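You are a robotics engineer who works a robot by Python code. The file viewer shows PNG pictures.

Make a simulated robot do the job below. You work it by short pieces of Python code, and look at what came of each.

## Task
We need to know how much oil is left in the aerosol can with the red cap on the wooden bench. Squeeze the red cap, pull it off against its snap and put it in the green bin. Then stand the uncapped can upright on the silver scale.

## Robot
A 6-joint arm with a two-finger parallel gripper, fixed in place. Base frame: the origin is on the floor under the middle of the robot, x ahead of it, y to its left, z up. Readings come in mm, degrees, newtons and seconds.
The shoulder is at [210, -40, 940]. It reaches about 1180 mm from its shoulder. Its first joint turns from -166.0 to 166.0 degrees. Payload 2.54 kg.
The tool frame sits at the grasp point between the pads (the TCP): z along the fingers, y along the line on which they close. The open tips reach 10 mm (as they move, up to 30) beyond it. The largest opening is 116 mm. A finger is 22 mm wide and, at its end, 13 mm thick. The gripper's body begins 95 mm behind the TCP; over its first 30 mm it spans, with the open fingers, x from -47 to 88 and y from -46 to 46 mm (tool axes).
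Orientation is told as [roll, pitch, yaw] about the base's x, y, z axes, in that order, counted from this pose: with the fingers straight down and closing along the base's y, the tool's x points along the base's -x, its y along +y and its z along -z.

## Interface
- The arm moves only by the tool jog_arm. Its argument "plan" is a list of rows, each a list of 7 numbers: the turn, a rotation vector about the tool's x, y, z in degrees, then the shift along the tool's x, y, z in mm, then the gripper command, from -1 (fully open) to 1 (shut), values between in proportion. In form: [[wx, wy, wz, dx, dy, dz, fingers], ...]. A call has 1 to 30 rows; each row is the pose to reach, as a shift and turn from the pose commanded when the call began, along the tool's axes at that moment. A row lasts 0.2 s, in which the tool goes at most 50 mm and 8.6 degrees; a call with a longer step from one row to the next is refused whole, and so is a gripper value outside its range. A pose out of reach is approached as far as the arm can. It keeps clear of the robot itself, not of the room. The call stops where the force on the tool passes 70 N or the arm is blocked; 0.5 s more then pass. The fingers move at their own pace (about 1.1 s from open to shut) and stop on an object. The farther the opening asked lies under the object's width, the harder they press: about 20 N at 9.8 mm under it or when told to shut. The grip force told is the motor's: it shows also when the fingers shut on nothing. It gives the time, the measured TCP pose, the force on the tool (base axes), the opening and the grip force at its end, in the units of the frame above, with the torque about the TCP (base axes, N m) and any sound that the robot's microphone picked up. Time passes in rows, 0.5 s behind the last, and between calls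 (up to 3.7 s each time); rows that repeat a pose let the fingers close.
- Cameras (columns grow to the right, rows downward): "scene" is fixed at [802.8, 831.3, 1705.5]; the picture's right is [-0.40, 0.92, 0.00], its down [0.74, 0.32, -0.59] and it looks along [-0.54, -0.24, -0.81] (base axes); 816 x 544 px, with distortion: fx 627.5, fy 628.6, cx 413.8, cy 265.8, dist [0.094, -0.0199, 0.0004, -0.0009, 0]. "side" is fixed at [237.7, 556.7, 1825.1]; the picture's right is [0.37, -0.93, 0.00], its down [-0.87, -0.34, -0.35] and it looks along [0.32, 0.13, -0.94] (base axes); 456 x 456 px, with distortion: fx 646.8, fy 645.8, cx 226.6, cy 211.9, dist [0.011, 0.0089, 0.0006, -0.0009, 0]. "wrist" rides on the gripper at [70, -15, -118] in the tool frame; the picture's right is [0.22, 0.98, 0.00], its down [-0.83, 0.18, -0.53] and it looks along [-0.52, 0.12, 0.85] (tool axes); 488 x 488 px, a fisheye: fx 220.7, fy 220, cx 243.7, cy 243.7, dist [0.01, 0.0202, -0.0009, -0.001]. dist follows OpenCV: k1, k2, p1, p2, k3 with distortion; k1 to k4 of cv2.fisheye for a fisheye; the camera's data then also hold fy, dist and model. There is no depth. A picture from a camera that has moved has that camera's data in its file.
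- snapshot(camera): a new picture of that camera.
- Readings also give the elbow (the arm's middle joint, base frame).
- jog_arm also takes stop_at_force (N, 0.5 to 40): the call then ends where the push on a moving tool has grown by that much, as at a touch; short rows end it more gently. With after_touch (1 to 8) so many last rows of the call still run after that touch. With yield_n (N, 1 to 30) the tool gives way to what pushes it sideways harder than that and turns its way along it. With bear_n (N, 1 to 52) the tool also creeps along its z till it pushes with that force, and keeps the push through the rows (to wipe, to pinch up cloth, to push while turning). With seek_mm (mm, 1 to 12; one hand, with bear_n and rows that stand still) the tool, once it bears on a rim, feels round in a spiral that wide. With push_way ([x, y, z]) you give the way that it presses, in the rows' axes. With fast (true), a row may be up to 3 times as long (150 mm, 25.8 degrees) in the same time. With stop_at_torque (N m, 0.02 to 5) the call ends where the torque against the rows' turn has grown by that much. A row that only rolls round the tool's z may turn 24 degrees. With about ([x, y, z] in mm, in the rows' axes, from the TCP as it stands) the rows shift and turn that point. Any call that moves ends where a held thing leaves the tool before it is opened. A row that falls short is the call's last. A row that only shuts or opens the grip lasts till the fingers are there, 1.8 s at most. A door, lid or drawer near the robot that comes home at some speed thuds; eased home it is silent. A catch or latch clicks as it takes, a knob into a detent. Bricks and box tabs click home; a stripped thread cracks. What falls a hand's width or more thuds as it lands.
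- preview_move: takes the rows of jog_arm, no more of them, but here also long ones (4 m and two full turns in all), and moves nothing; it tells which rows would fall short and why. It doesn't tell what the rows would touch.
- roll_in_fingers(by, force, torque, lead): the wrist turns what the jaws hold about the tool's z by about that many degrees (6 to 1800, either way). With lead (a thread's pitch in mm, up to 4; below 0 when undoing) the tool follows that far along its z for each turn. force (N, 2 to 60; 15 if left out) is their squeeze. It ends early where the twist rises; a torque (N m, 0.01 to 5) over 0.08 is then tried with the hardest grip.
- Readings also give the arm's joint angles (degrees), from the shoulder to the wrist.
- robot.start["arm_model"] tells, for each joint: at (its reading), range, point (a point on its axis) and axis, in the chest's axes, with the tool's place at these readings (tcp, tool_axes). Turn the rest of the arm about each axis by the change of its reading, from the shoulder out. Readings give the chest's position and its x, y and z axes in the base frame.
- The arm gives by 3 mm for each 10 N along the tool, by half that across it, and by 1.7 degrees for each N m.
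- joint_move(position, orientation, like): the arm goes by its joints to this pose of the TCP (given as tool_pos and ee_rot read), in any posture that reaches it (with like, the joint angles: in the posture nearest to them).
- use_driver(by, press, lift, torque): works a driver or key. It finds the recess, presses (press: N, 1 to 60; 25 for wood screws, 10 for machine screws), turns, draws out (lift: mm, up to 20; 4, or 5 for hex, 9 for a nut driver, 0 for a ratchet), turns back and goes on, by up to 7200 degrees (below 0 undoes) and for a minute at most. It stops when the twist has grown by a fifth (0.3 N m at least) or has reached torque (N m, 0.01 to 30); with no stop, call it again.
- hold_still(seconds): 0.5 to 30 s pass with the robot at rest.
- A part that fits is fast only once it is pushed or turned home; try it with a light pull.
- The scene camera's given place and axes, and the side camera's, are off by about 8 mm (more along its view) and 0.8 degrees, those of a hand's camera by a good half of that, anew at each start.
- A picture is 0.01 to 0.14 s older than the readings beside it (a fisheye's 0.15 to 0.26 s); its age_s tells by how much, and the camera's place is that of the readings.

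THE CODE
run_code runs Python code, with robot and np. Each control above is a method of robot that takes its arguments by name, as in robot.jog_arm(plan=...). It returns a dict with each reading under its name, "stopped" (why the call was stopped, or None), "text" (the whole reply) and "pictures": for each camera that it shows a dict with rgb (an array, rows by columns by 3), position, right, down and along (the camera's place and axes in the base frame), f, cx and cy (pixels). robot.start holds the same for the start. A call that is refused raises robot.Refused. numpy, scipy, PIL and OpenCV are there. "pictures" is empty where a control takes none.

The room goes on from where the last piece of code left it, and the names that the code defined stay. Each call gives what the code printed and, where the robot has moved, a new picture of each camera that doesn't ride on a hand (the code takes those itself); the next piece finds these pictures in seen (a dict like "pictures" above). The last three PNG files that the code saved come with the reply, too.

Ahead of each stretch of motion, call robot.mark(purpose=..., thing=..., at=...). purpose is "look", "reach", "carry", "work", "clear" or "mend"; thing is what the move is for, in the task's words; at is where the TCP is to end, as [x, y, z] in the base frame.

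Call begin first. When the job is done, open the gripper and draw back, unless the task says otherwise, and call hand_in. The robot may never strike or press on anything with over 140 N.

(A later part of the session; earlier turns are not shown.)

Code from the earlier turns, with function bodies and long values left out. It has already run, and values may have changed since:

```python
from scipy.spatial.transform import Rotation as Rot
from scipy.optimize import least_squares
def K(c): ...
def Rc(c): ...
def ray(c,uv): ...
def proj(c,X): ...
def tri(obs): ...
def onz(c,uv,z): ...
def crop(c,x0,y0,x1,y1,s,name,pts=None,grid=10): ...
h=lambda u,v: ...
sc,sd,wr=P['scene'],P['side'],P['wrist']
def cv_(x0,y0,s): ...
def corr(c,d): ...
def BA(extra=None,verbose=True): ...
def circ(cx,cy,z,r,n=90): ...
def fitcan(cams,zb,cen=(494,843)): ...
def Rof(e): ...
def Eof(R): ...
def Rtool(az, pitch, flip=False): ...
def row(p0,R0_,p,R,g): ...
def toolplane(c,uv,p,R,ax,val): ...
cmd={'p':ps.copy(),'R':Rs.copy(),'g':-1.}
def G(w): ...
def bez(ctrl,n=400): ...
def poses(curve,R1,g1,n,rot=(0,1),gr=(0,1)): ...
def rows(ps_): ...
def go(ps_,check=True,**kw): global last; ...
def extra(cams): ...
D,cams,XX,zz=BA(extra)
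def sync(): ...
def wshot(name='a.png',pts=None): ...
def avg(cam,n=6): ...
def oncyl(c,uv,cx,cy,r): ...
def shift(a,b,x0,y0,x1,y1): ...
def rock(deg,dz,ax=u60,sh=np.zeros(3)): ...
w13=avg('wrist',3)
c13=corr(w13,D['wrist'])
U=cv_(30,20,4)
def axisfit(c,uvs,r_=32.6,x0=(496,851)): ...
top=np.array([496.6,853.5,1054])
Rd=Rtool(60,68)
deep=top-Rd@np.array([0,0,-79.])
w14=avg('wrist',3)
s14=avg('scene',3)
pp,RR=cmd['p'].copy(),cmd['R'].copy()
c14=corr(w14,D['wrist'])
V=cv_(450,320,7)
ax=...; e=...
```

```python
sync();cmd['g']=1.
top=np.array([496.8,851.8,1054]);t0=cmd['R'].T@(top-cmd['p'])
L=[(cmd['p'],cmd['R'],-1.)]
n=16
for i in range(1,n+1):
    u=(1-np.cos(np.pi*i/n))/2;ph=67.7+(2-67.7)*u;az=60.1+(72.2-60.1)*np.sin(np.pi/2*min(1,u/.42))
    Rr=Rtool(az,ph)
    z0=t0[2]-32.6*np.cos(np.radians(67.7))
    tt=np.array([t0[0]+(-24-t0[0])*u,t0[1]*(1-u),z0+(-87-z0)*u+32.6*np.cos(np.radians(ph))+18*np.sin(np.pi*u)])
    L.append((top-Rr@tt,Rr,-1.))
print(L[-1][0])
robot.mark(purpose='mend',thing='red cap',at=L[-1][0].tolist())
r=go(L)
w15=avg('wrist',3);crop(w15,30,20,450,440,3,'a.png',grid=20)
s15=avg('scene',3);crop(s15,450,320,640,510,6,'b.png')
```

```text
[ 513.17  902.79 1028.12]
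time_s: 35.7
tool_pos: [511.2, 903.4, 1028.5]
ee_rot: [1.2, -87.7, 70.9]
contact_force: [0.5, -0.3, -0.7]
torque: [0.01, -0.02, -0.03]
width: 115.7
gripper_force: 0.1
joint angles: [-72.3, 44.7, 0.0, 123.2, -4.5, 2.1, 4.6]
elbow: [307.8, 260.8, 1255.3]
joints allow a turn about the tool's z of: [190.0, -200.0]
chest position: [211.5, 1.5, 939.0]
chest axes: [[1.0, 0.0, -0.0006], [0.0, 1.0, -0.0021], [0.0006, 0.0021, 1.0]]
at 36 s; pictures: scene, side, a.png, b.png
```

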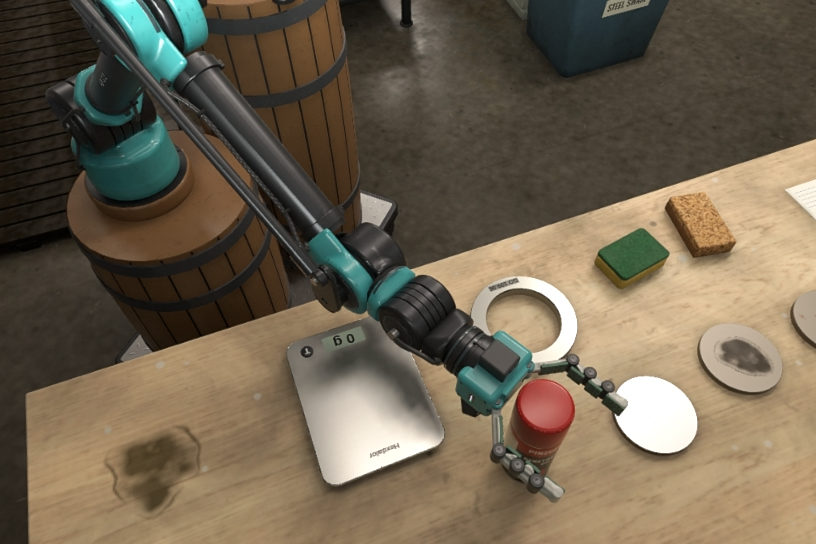

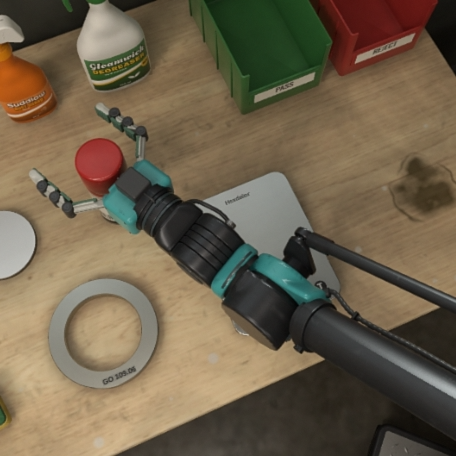

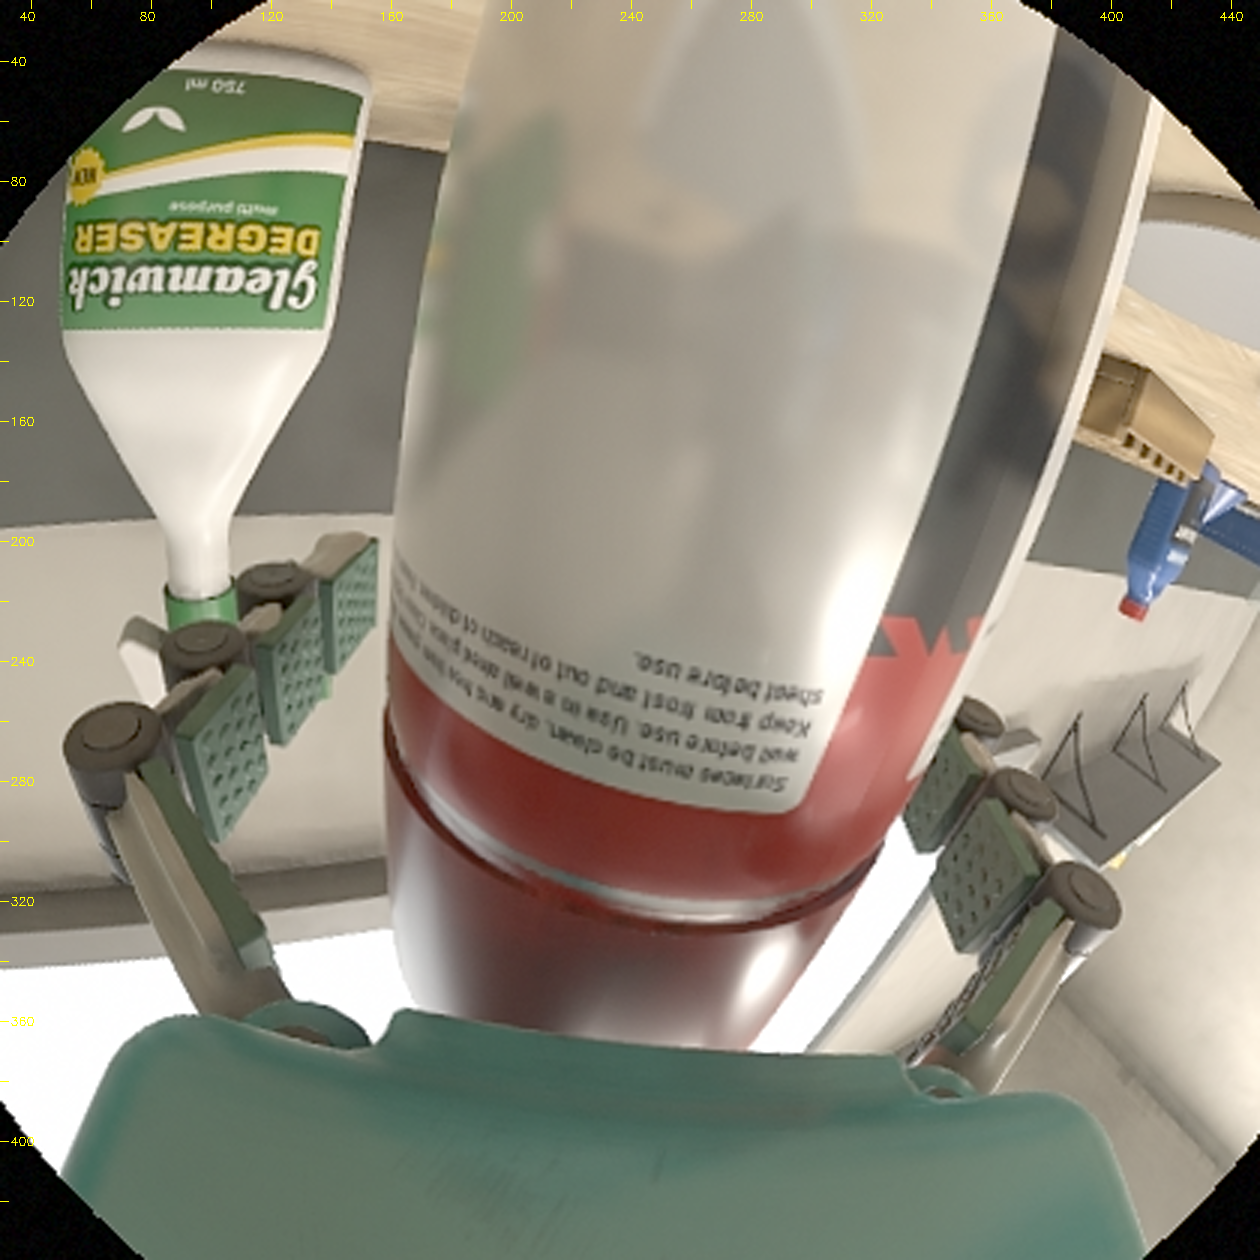

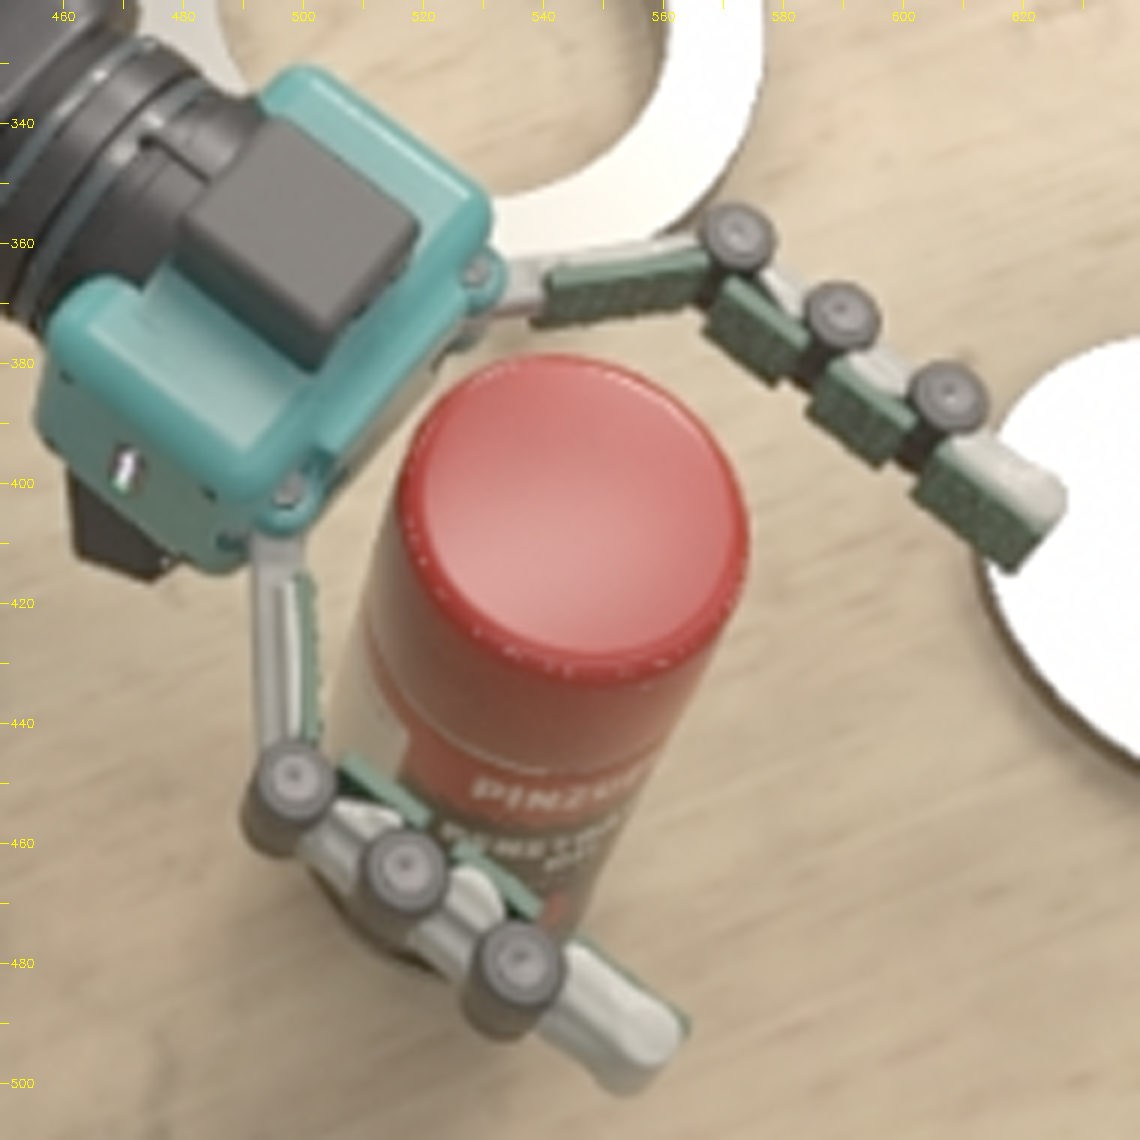

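```python
Rh=cmd['R'].copy();sync();cmd['R']=Rh
c15=corr(w15,D['wrist']);U3=cv_(30,20,3)
ax,e=axisfit(c15,[U3(*p) for p in [(384,760),(392,920),(875,870),(790,990)]]);print(ax,e,Rh.T@(np.array([*ax,1031])-cmd['p']))
q=cmd['p']+Rh@np.array([0,-1,5.])
robot.mark(purpose='work',thing='red cap',at=q.tolist())
r=go([((q+cmd['p'])/2,Rh,G(98)),(q,Rh,G(80)),(q,Rh,G(66)),(q,Rh,1.),(q,Rh,1.)])
w16=avg('wrist',3);crop(w16,30,20,450,440,3,'a.png',grid=20)
s16=avg('scene',3);crop(s16,450,320,640,510,6,'b.png')
```

```text
[496.51 853.2 ] [ 0.11 -0.11  0.33 -0.33] [ -0.67  -1.35 -52.34]
time_s: 37.6
tool_pos: [515.9, 907.6, 1028.1]
ee_rot: [6.9, -87.8, 65.2]
contact_force: [-1.2, -0.7, 0.1]
mean force: [-0.04, 0.32, 0.23]
torque: [0.11, 0.13, -0.01]
width: 57.5
gripper_force: 12.2
joint angles: [-72.2, 45.3, 0.0, 122.8, -3.7, 2.0, 4.0]
elbow: [309.2, 259.4, 1253.7]
joints allow a turn about the tool's z of: [190.0, -200.0]
chest position: [211.5, 1.6, 939.0]
chest axes: [[1.0, 0.0, -0.0007], [0.0, 1.0, -0.0021], [0.0007, 0.0021, 1.0]]
at 38 s; pictures: scene, side, a.png, b.png
```

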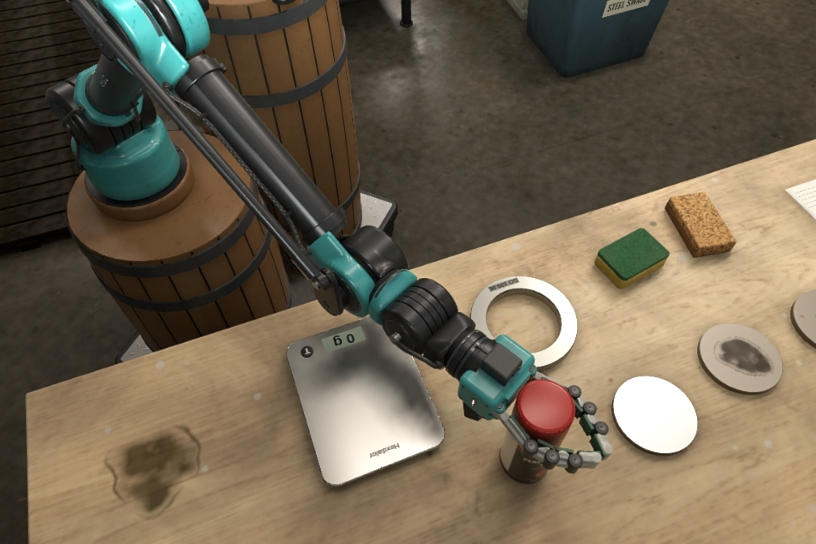

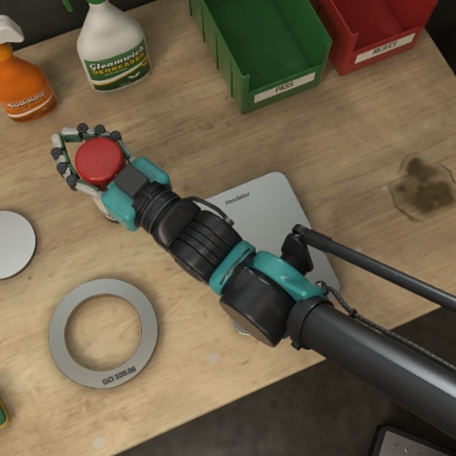

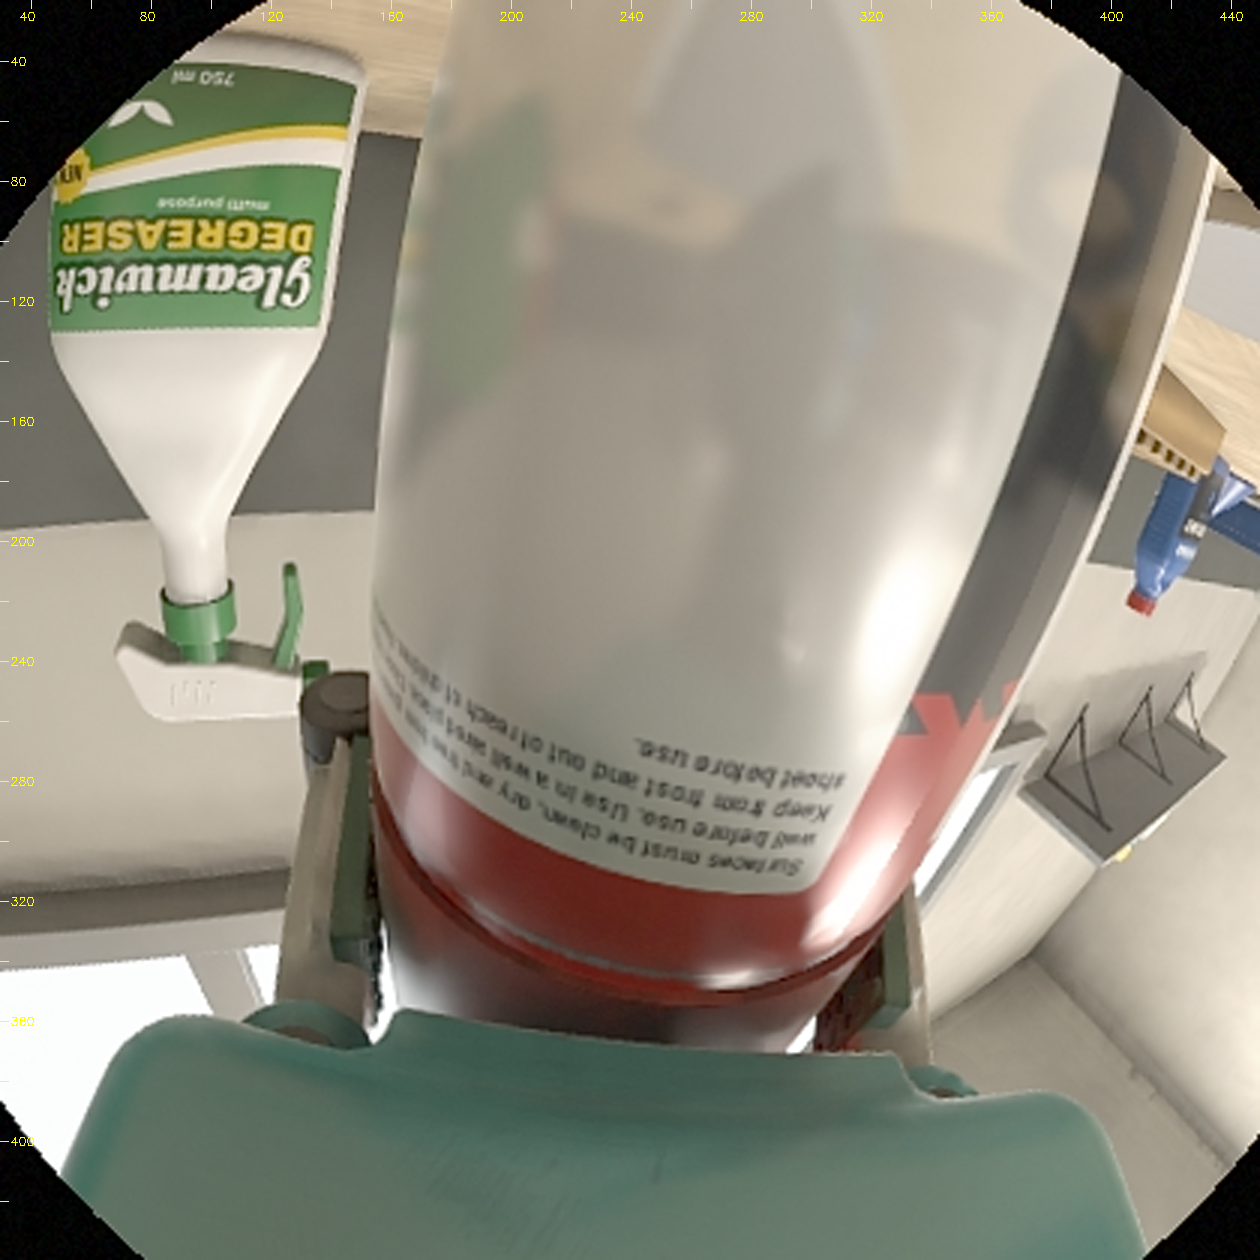

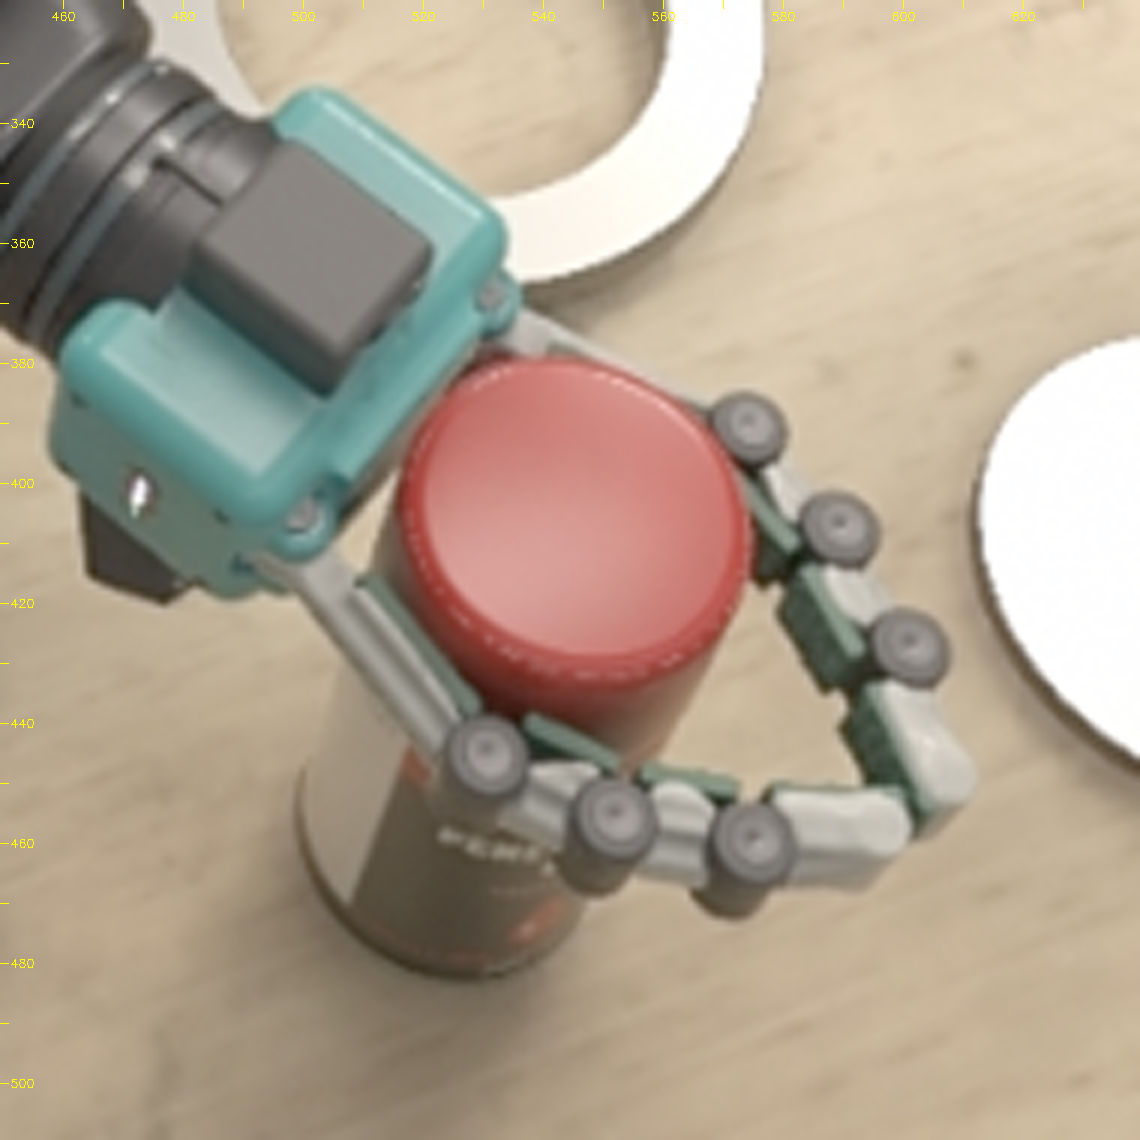

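```python
gp=cmd['p'].copy()
robot.mark(purpose='work',thing='red cap',at=(gp+[0,0,6]).tolist())
r=go([(gp+[0,0,z],Rh,1.) for z in (2.5,6)])
w17=avg('wrist',3);crop(w17,30,20,450,440,3,'a.png',grid=20)
```

```text
time_s: 38.5
tool_pos: [514.4, 908.3, 1033.5]
ee_rot: [4.8, -88.2, 67.2]
contact_force: [-1.3, -0.3, -3.0]
torque: [0.16, -0.07, -0.01]
width: 57.5
gripper_force: 12.5
joint angles: [-72.2, 44.9, 0.0, 122.3, -3.4, 1.7, 3.6]
elbow: [306.9, 257.4, 1255.6]
joints allow a turn about the tool's z of: [190.0, -200.0]
chest position: [211.6, 1.6, 938.9]
chest axes: [[1.0, 0.0, -0.0007], [0.0, 1.0, -0.0022], [0.0007, 0.0022, 1.0]]
at 38 s; pictures: scene, side, a.png
```

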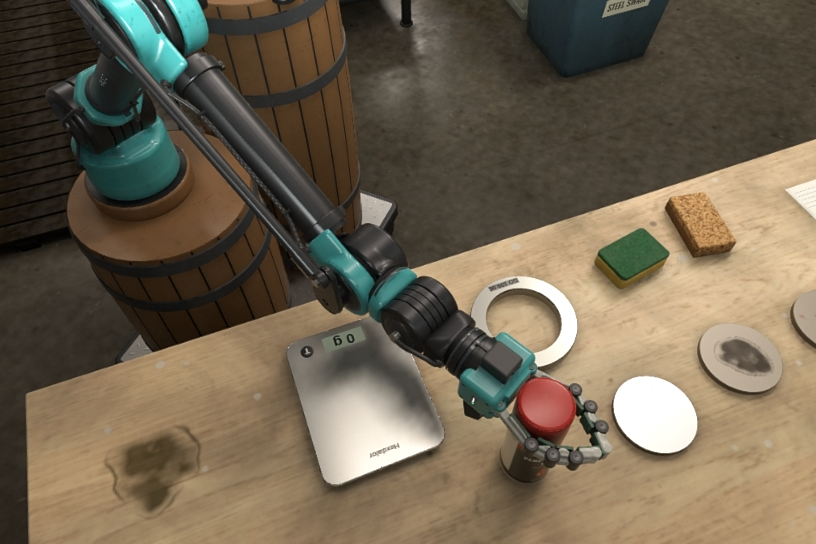

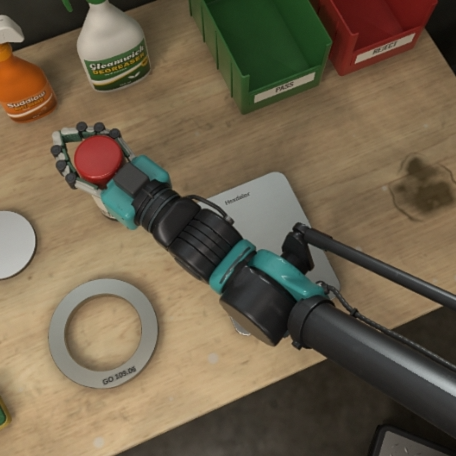

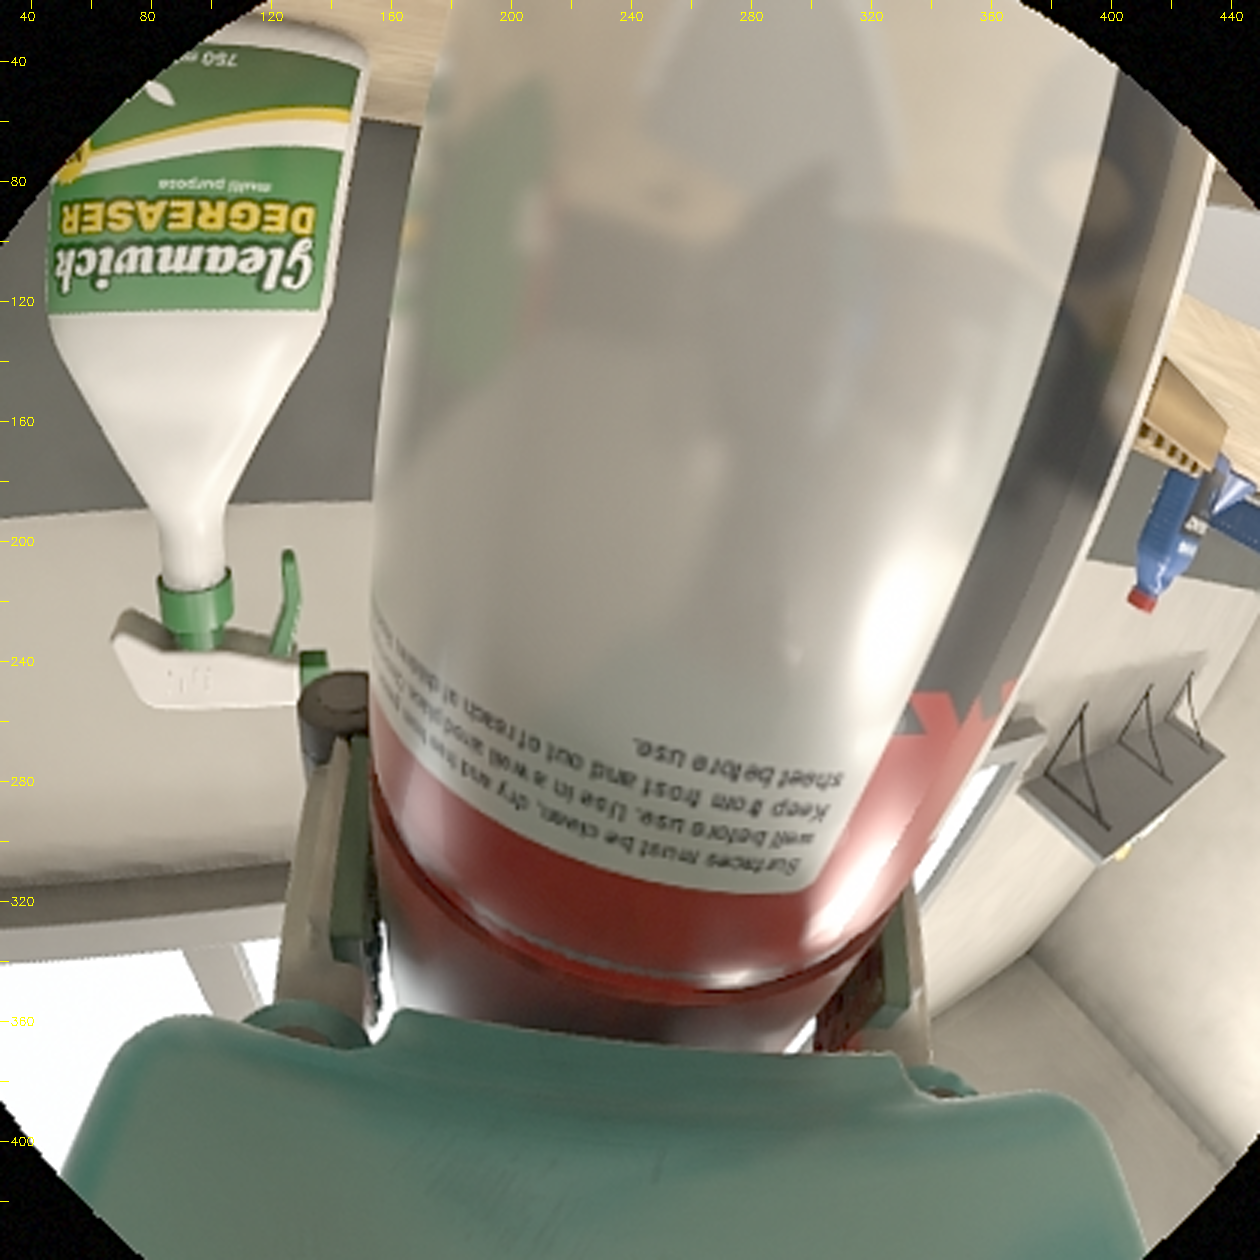

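```python
e_s=np.array([1,1,0])/2**.5;e_t=np.array([-1,1,0])/2**.5
def st(X): return np.array([X@e_s,X@e_t,X[2]])
def edgepts(c,xs,y_of,half=6):
    out=[]
    for x in xs:
        y0=int(y_of(x));col=c['rgb'][y0-half:y0+half+1,x,0].astype(float);g=np.abs(np.diff(col));i=g.argmax();lo,hi=max(i-1,0),min(i+2,len(g))
        out.append((x,y0-half+.5+(g[lo:hi]*np.arange(lo,hi)).sum()/g[lo:hi].sum()))
    return out
for p in edgepts(sc,range(60,800,80),lambda x:394-(x-26)*254/790): print('sc',st(onz(cams['sc'],p,zz[0])))
for p in edgepts(sd,range(140,450,60),lambda x:455-(x-113)*155/342): print('sd',st(onz(cams['sd'],p,zz[0])))
for p in [(365,417),(562,336),(690,586),(481,679)]: print('scale',st(onz(cams['sd'],h(*p),zz[1])))
print('ring',st(XX['ring']),np.linalg.norm(onz(cams['sd'],h(316,660),892)-XX['ring']))
Pe=580*e_s+215*e_t+[0,0,905]
Rz=lambda d:Rot.from_euler('z',d,degrees=True).as_matrix()
for nm,Rr in [('horiz',Rtool(45,-20)),('horiz55',Rtool(55,-20)),('vert+',Rtool(65,0)@Rz(90)),('vert-',Rtool(65,0)@Rz(-90))]:
    print(nm,robot.preview_move(plan=rows([([496,850,1041],Rtool(72,70),1),([330,680,1080],Rtool(50,50),1),(Pe,Rr,1),(Pe-70*e_s,Rr,1)]))['text'])
```

```text
sc [ 611.24 -305.56  880.15]
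sc [ 611.53 -199.79  880.15]
sc [611.48 -85.67 880.15]
sc [611.96  37.02 880.15]
sc [611.73 168.57 880.15]
sc [612.51 308.01 880.15]
sc [612.68 455.23 880.15]
sc [612.41 609.44 880.15]
sc [613.02 769.07 880.15]
sc [612.86 934.74 880.15]
sd [608.71 346.54 880.15]
sd [609.09 256.56 880.15]
sd [608.95 164.25 880.15]
sd [608.73  69.42 880.15]
sd [609.25 -28.39 880.15]
sd [ 609.25 -128.55  880.15]
scale [899.21 163.78 898.84]
scale [899.97  -3.57 898.84]
scale [681.5   -4.3  898.84]
scale [680.91 163.28 898.84]
ring [770.98 341.   891.96] 79.77609672362958
horiz would fall short: row 3, 4 (row 3: joint 3 at its end (1 is at the shoulder); short by 41.0 mm and 13.0 degrees; no clear posture reaches the last pose from here; it does with the tool turned by [7.0, 7.0, -28.0] degrees about the base axes)
horiz55 would fall short: row 3, 4 (row 3: joint 3 at its end (1 is at the shoulder); short by 48.0 mm and 15.0 degrees; no clear posture reaches the last pose from here; it does with the tool turned by [-13.0, 18.0, -20.0] degrees about the base axes)
vert+ would fall short: row 3, 4 (row 3: joint 3 at its end (1 is at the shoulder); short by 28.0 mm and 12.0 degrees; no clear posture reaches the last pose from here; it does with the tool turned by [-14.0, 6.0, 0.0] degrees about the base axes)
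vert- would fall short: row 3, 4 (row 3: joint 3 at its end (1 is at the shoulder); short by 26.0 mm and 12.0 degrees; no clear posture reaches the last pose from here; it does with the tool turned by [-14.0, 6.0, 0.0] degrees about the base axes)
at 38 s; pictures: scene, side
```

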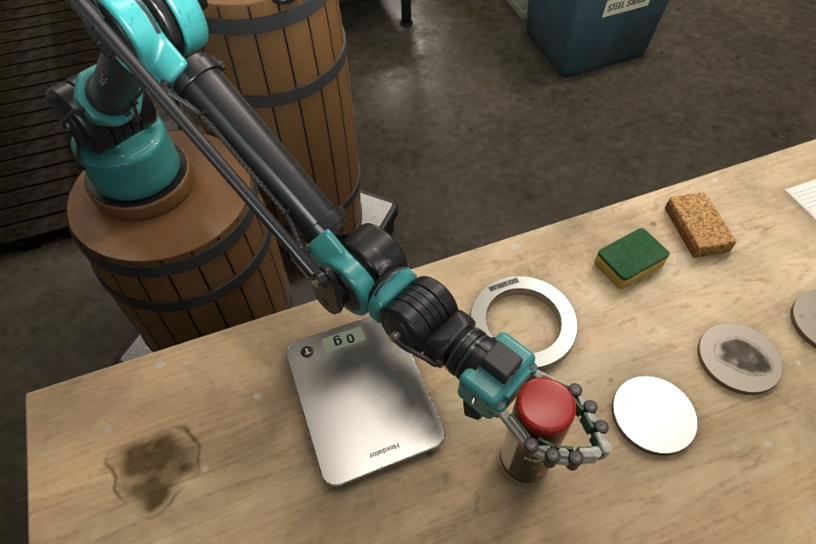

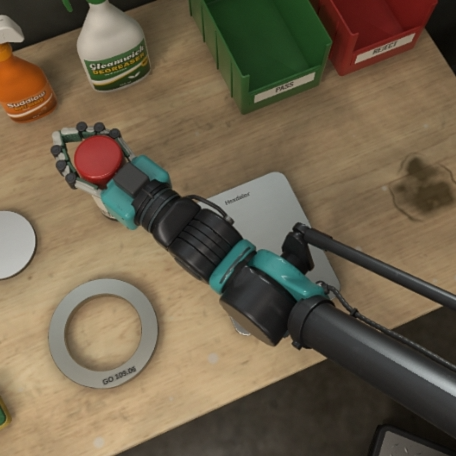

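```python
sync();cmd['R']=Rh
c17=corr(w17,D['wrist'])
ax,e=axisfit(c17,[U3(*p) for p in [(373,800),(378,900),(900,915),(830,1000)]]);print(ax,e,Rh.T@(np.array([*ax,1035])-cmd['p']))
for p in [(600,975),(700,992),(500,930)]: print('cap edge',Rh.T@(oncyl(c17,U3(*p),*ax,32.6)-cmd['p']))
capT=np.array([0,0,-57.5])
def radial(X): return np.degrees(np.arctan2(X[1]+38.7,X[0]-211.1))
def wp(c,ph,ro,g=1.):
    Rr=Rtool(radial(c),ph)@Rz(ro);return (c-Rr@capT,Rr,g)
c0=cmd['p']+Rh@capT;c1_=800*e_s+230*e_t+[0,0,1040]
cur=bez([c0,c0+[0,0,45],c1_+[15,30,45],c1_],101)
L=[];n=14
for i in range(1,n+1):
    u=(1-np.cos(np.pi*i/n))/2;c=cur[int(round(u*100))]
    L.append(wp(c,2+53*max(0,(u-.08)/.92),-40*max(0,(u-.2)/.8)))
    x=L[-1][1][:,0];print(st(c),'lowest',round(c[2]+150*x[2]-32.6*np.sqrt(1-x[2]**2),1),st(c+150*x))
robot.mark(purpose='mend',thing='aerosol can',at=L[-1][0].tolist())
r=go(L)
w18=avg('wrist',3);crop(w18,30,20,450,440,3,'a.png',grid=20)
```

```text
[496.65 849.61] [-0.12  0.11  0.29 -0.3 ] [  0.64  -1.04 -61.32]
cap edge [ 23.12  -6.67 -92.66]
cap edge [ 22.83   1.53 -93.06]
cap edge [ 23.36 -14.98 -90.01]
[ 954.85  252.26 1036.84] lowest 885.8 [950.2  249.86 886.94]
[ 953.99  252.18 1041.95] lowest 890.9 [949.34 249.78 892.04]
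[ 950.71  251.86 1048.87] lowest 897.1 [942.17 247.44 899.18]
[ 943.03  251.09 1056.71] lowest 903.6 [923.97 241.16 908.26]
[ 930.65  249.8  1063.58] lowest 910.2 [904.38 223.67 918.23]
[ 911.45  247.7  1069.14] lowest 917.8 [878.97 202.32 929.91]
[ 889.38  245.11 1071.5 ] lowest 925.2 [852.02 180.28 941.5 ]
[ 866.15  242.13 1070.6 ] lowest 932.2 [826.04 159.11 952.29]
[ 843.49  238.88 1066.36] lowest 937.8 [802.99 140.09 960.99]
[ 826.55  236.07 1060.35] lowest 942.1 [787.51 124.75 967.71]
[ 813.53  233.52 1053.07] lowest 944.2 [777.06 113.   971.55]
[ 805.43  231.6  1046.38] lowest 944.9 [771.63 104.99 973.38]
[ 800.98  230.32 1041.34] lowest 944.5 [769.15 100.31 973.63]
[ 800.  230. 1040.] lowest 944.8 [768.86  98.9  974.09]
Traceback (most recent call last):
  File "code33", line 18, in <module>
    r=go(L)
  File "code7", line 26, in go
    last=robot.jog_arm(plan=pl,**kw);print(last['text'])
Refused: row 8 steps farther than a row can; nothing moved
at 38 s; pictures: scene, side
```

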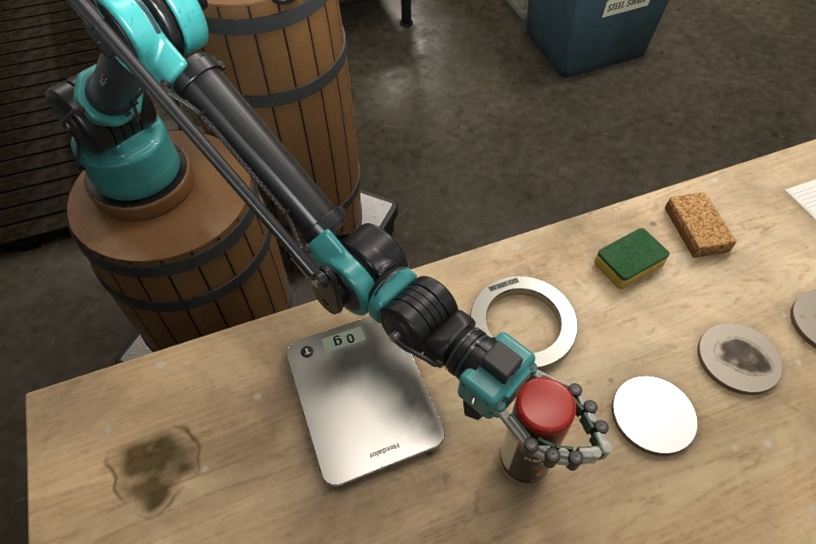

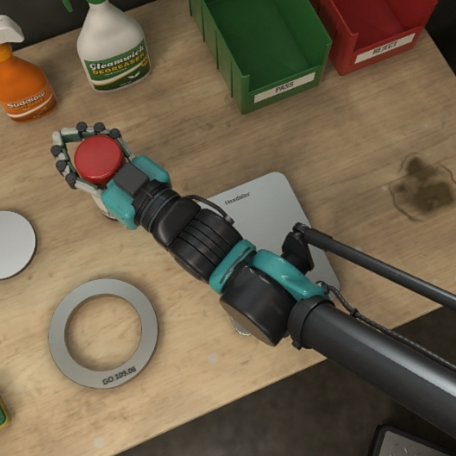

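```python
capT=np.array([0,0,-59.5])
c0=cmd['p']+Rh@capT
cur=bez([c0,c0+[0,0,50],c1_+[15,30,45],c1_],1001)
L=[];n=19
for i in range(1,n+1):
    u=(1-np.cos(np.pi*i/n))/2;c=cur[int(round(u*1000))]
    L.append(wp(c,2+53*max(0,(u-.05)/.95),-40*max(0,(u-.2)/.8)))
robot.mark(purpose='mend',thing='aerosol can',at=L[-1][0].tolist())
r=go(L)
w18=avg('wrist',3);crop(w18,30,20,450,440,3,'a.png',grid=20)
```

```text
time_s: 42.8
tool_pos: [411.4, 760.6, 991.0]
ee_rot: [-24.1, -26.4, 121.2]
contact_force: [-0.2, -0.4, -3.4]
torque: [0.33, 0.08, 0.02]
width: 57.5
gripper_force: 12.5
joint angles: [-75.9, 28.6, 0.0, 110.3, 0.3, 54.8, -39.9]
elbow: [261.4, 168.2, 1330.3]
joints allow a turn about the tool's z of: [210.0, -130.0]
chest position: [211.5, 1.3, 939.0]
chest axes: [[1.0, 0.0, -0.0006], [0.0, 1.0, -0.0018], [0.0006, 0.0018, 1.0]]
at 43 s; pictures: scene, side, a.png
```

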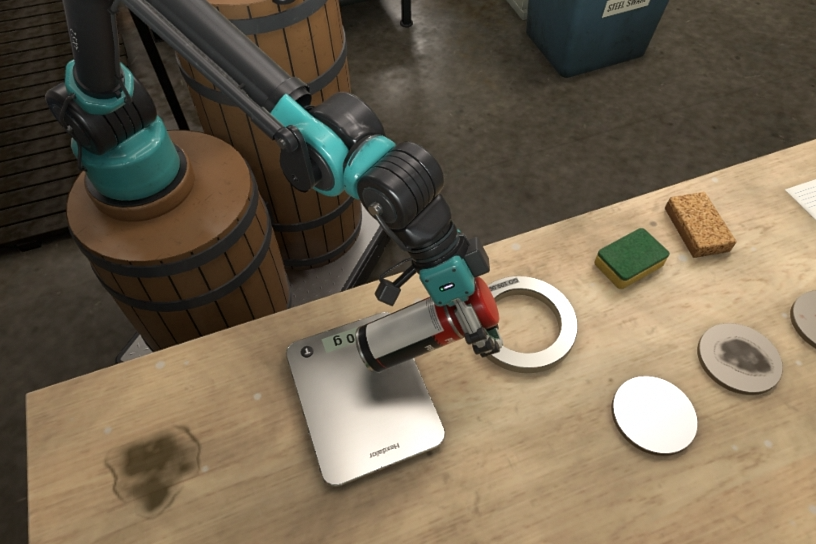

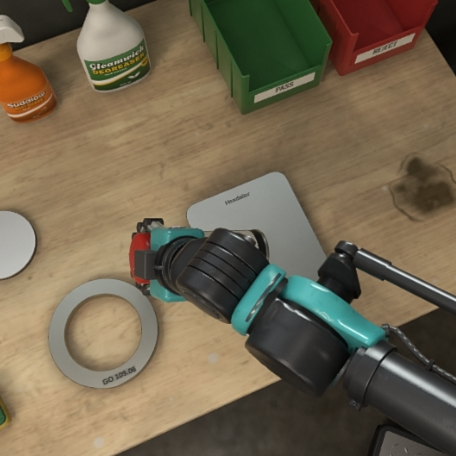

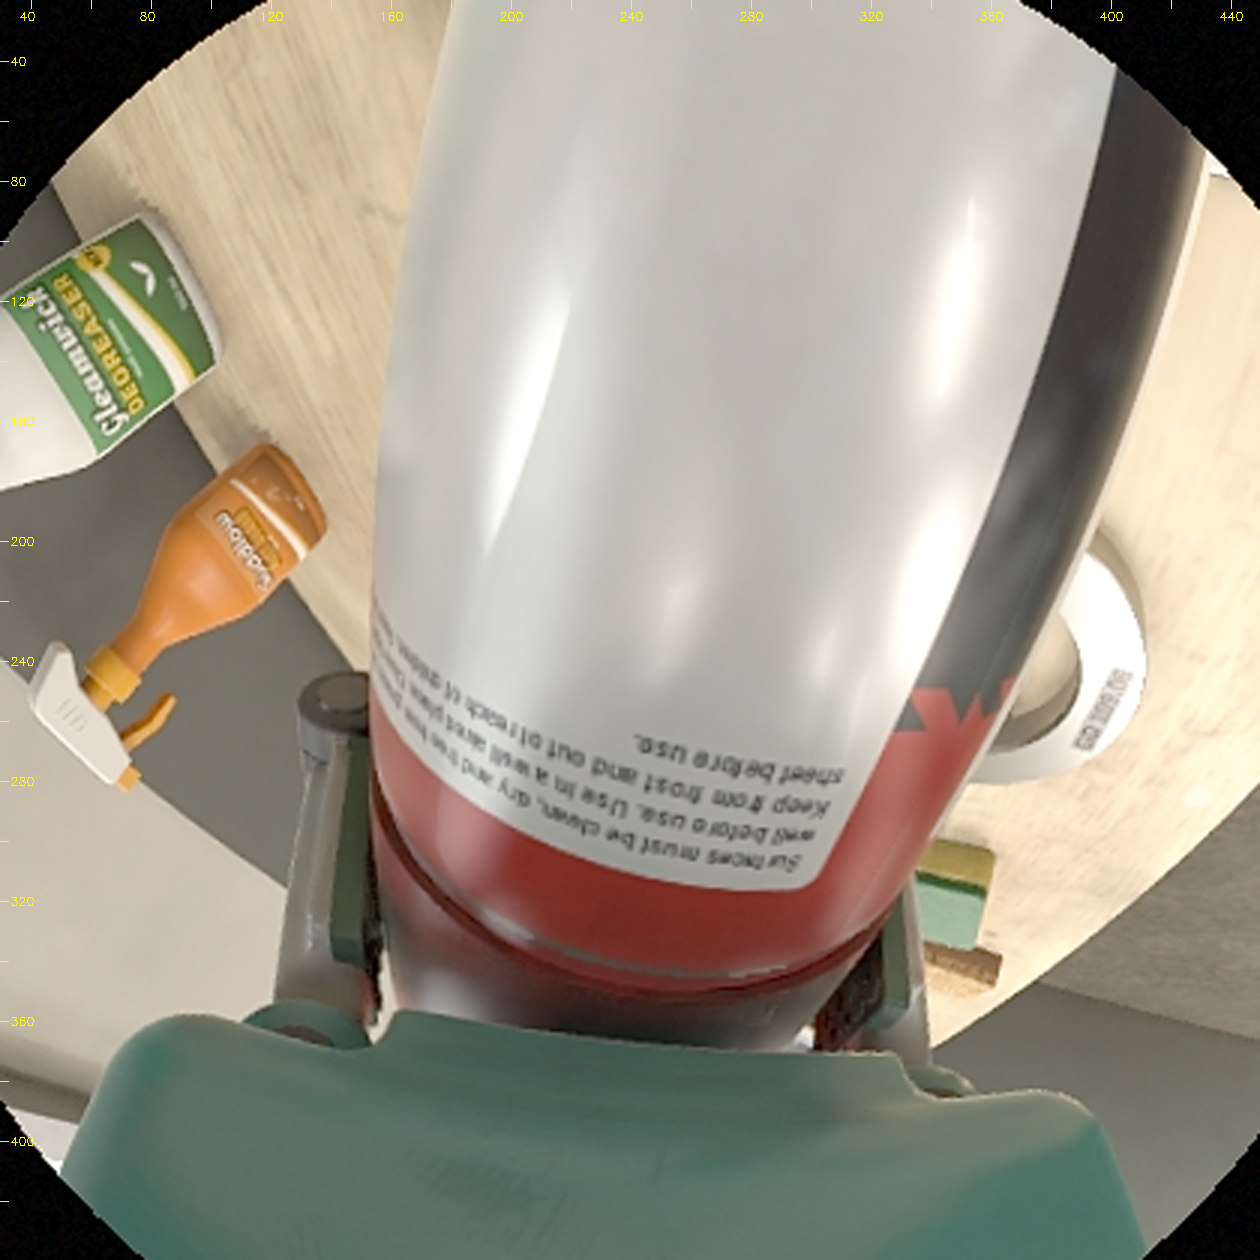

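```python
c2_=587*e_s+215*e_t+[0,0,968]
ro2=-(225-radial(c2_));print(ro2)
cur=bez([c1_,700*e_s+222*e_t+[0,0,1030],600*e_s+215*e_t+[0,0,1020],c2_],1001)
L=[];n=26
for i in range(1,n+1):
    u=(1-np.cos(np.pi*i/n))/2;c=cur[int(round(u*1000))]
    L.append(wp(c,55+36*np.sin(np.pi/2*min(1,u/.7)),-40+(ro2+40)*u))
print([round(q[0][2]+(q[1]@(capT+[150,0,0]))[2]-33) for q in L])
robot.mark(purpose='mend',thing='aerosol can',at=L[-1][0].tolist())
r=go(L)
w19=avg('wrist',3);crop(w19,0,0,488,488,3,'a.png',grid=20)
s19=avg('scene',3);crop(s19,330,150,520,370,6,'b.png')
```

```text
-139.90078614073977
[942, 944, 948, 952, 958, 965, 971, 978, 983, 987, 989, 989, 987, 983, 978, 973, 968, 962, 956, 951, 946, 942, 938, 935, 934, 933]
time_s: 48.3
tool_pos: [262.2, 566.5, 910.1]
ee_rot: [0.5, -0.8, -135.4]
contact_force: [0.2, 0.0, -3.3]
torque: [-0.19, 0.16, 0.0]
width: 57.5
gripper_force: 12.3
joint angles: [-85.1, 22.0, 0.0, 119.7, 0.0, 90.8, -139.6]
elbow: [220.6, 123.4, 1352.7]
joints allow a turn about the tool's z of: [310.0, -30.0]
chest position: [211.4, 1.0, 939.0]
chest axes: [[1.0, 0.0, -0.0005], [0.0, 1.0, -0.0015], [0.0005, 0.0015, 1.0]]
at 48 s; pictures: scene, side, a.png, b.png
```

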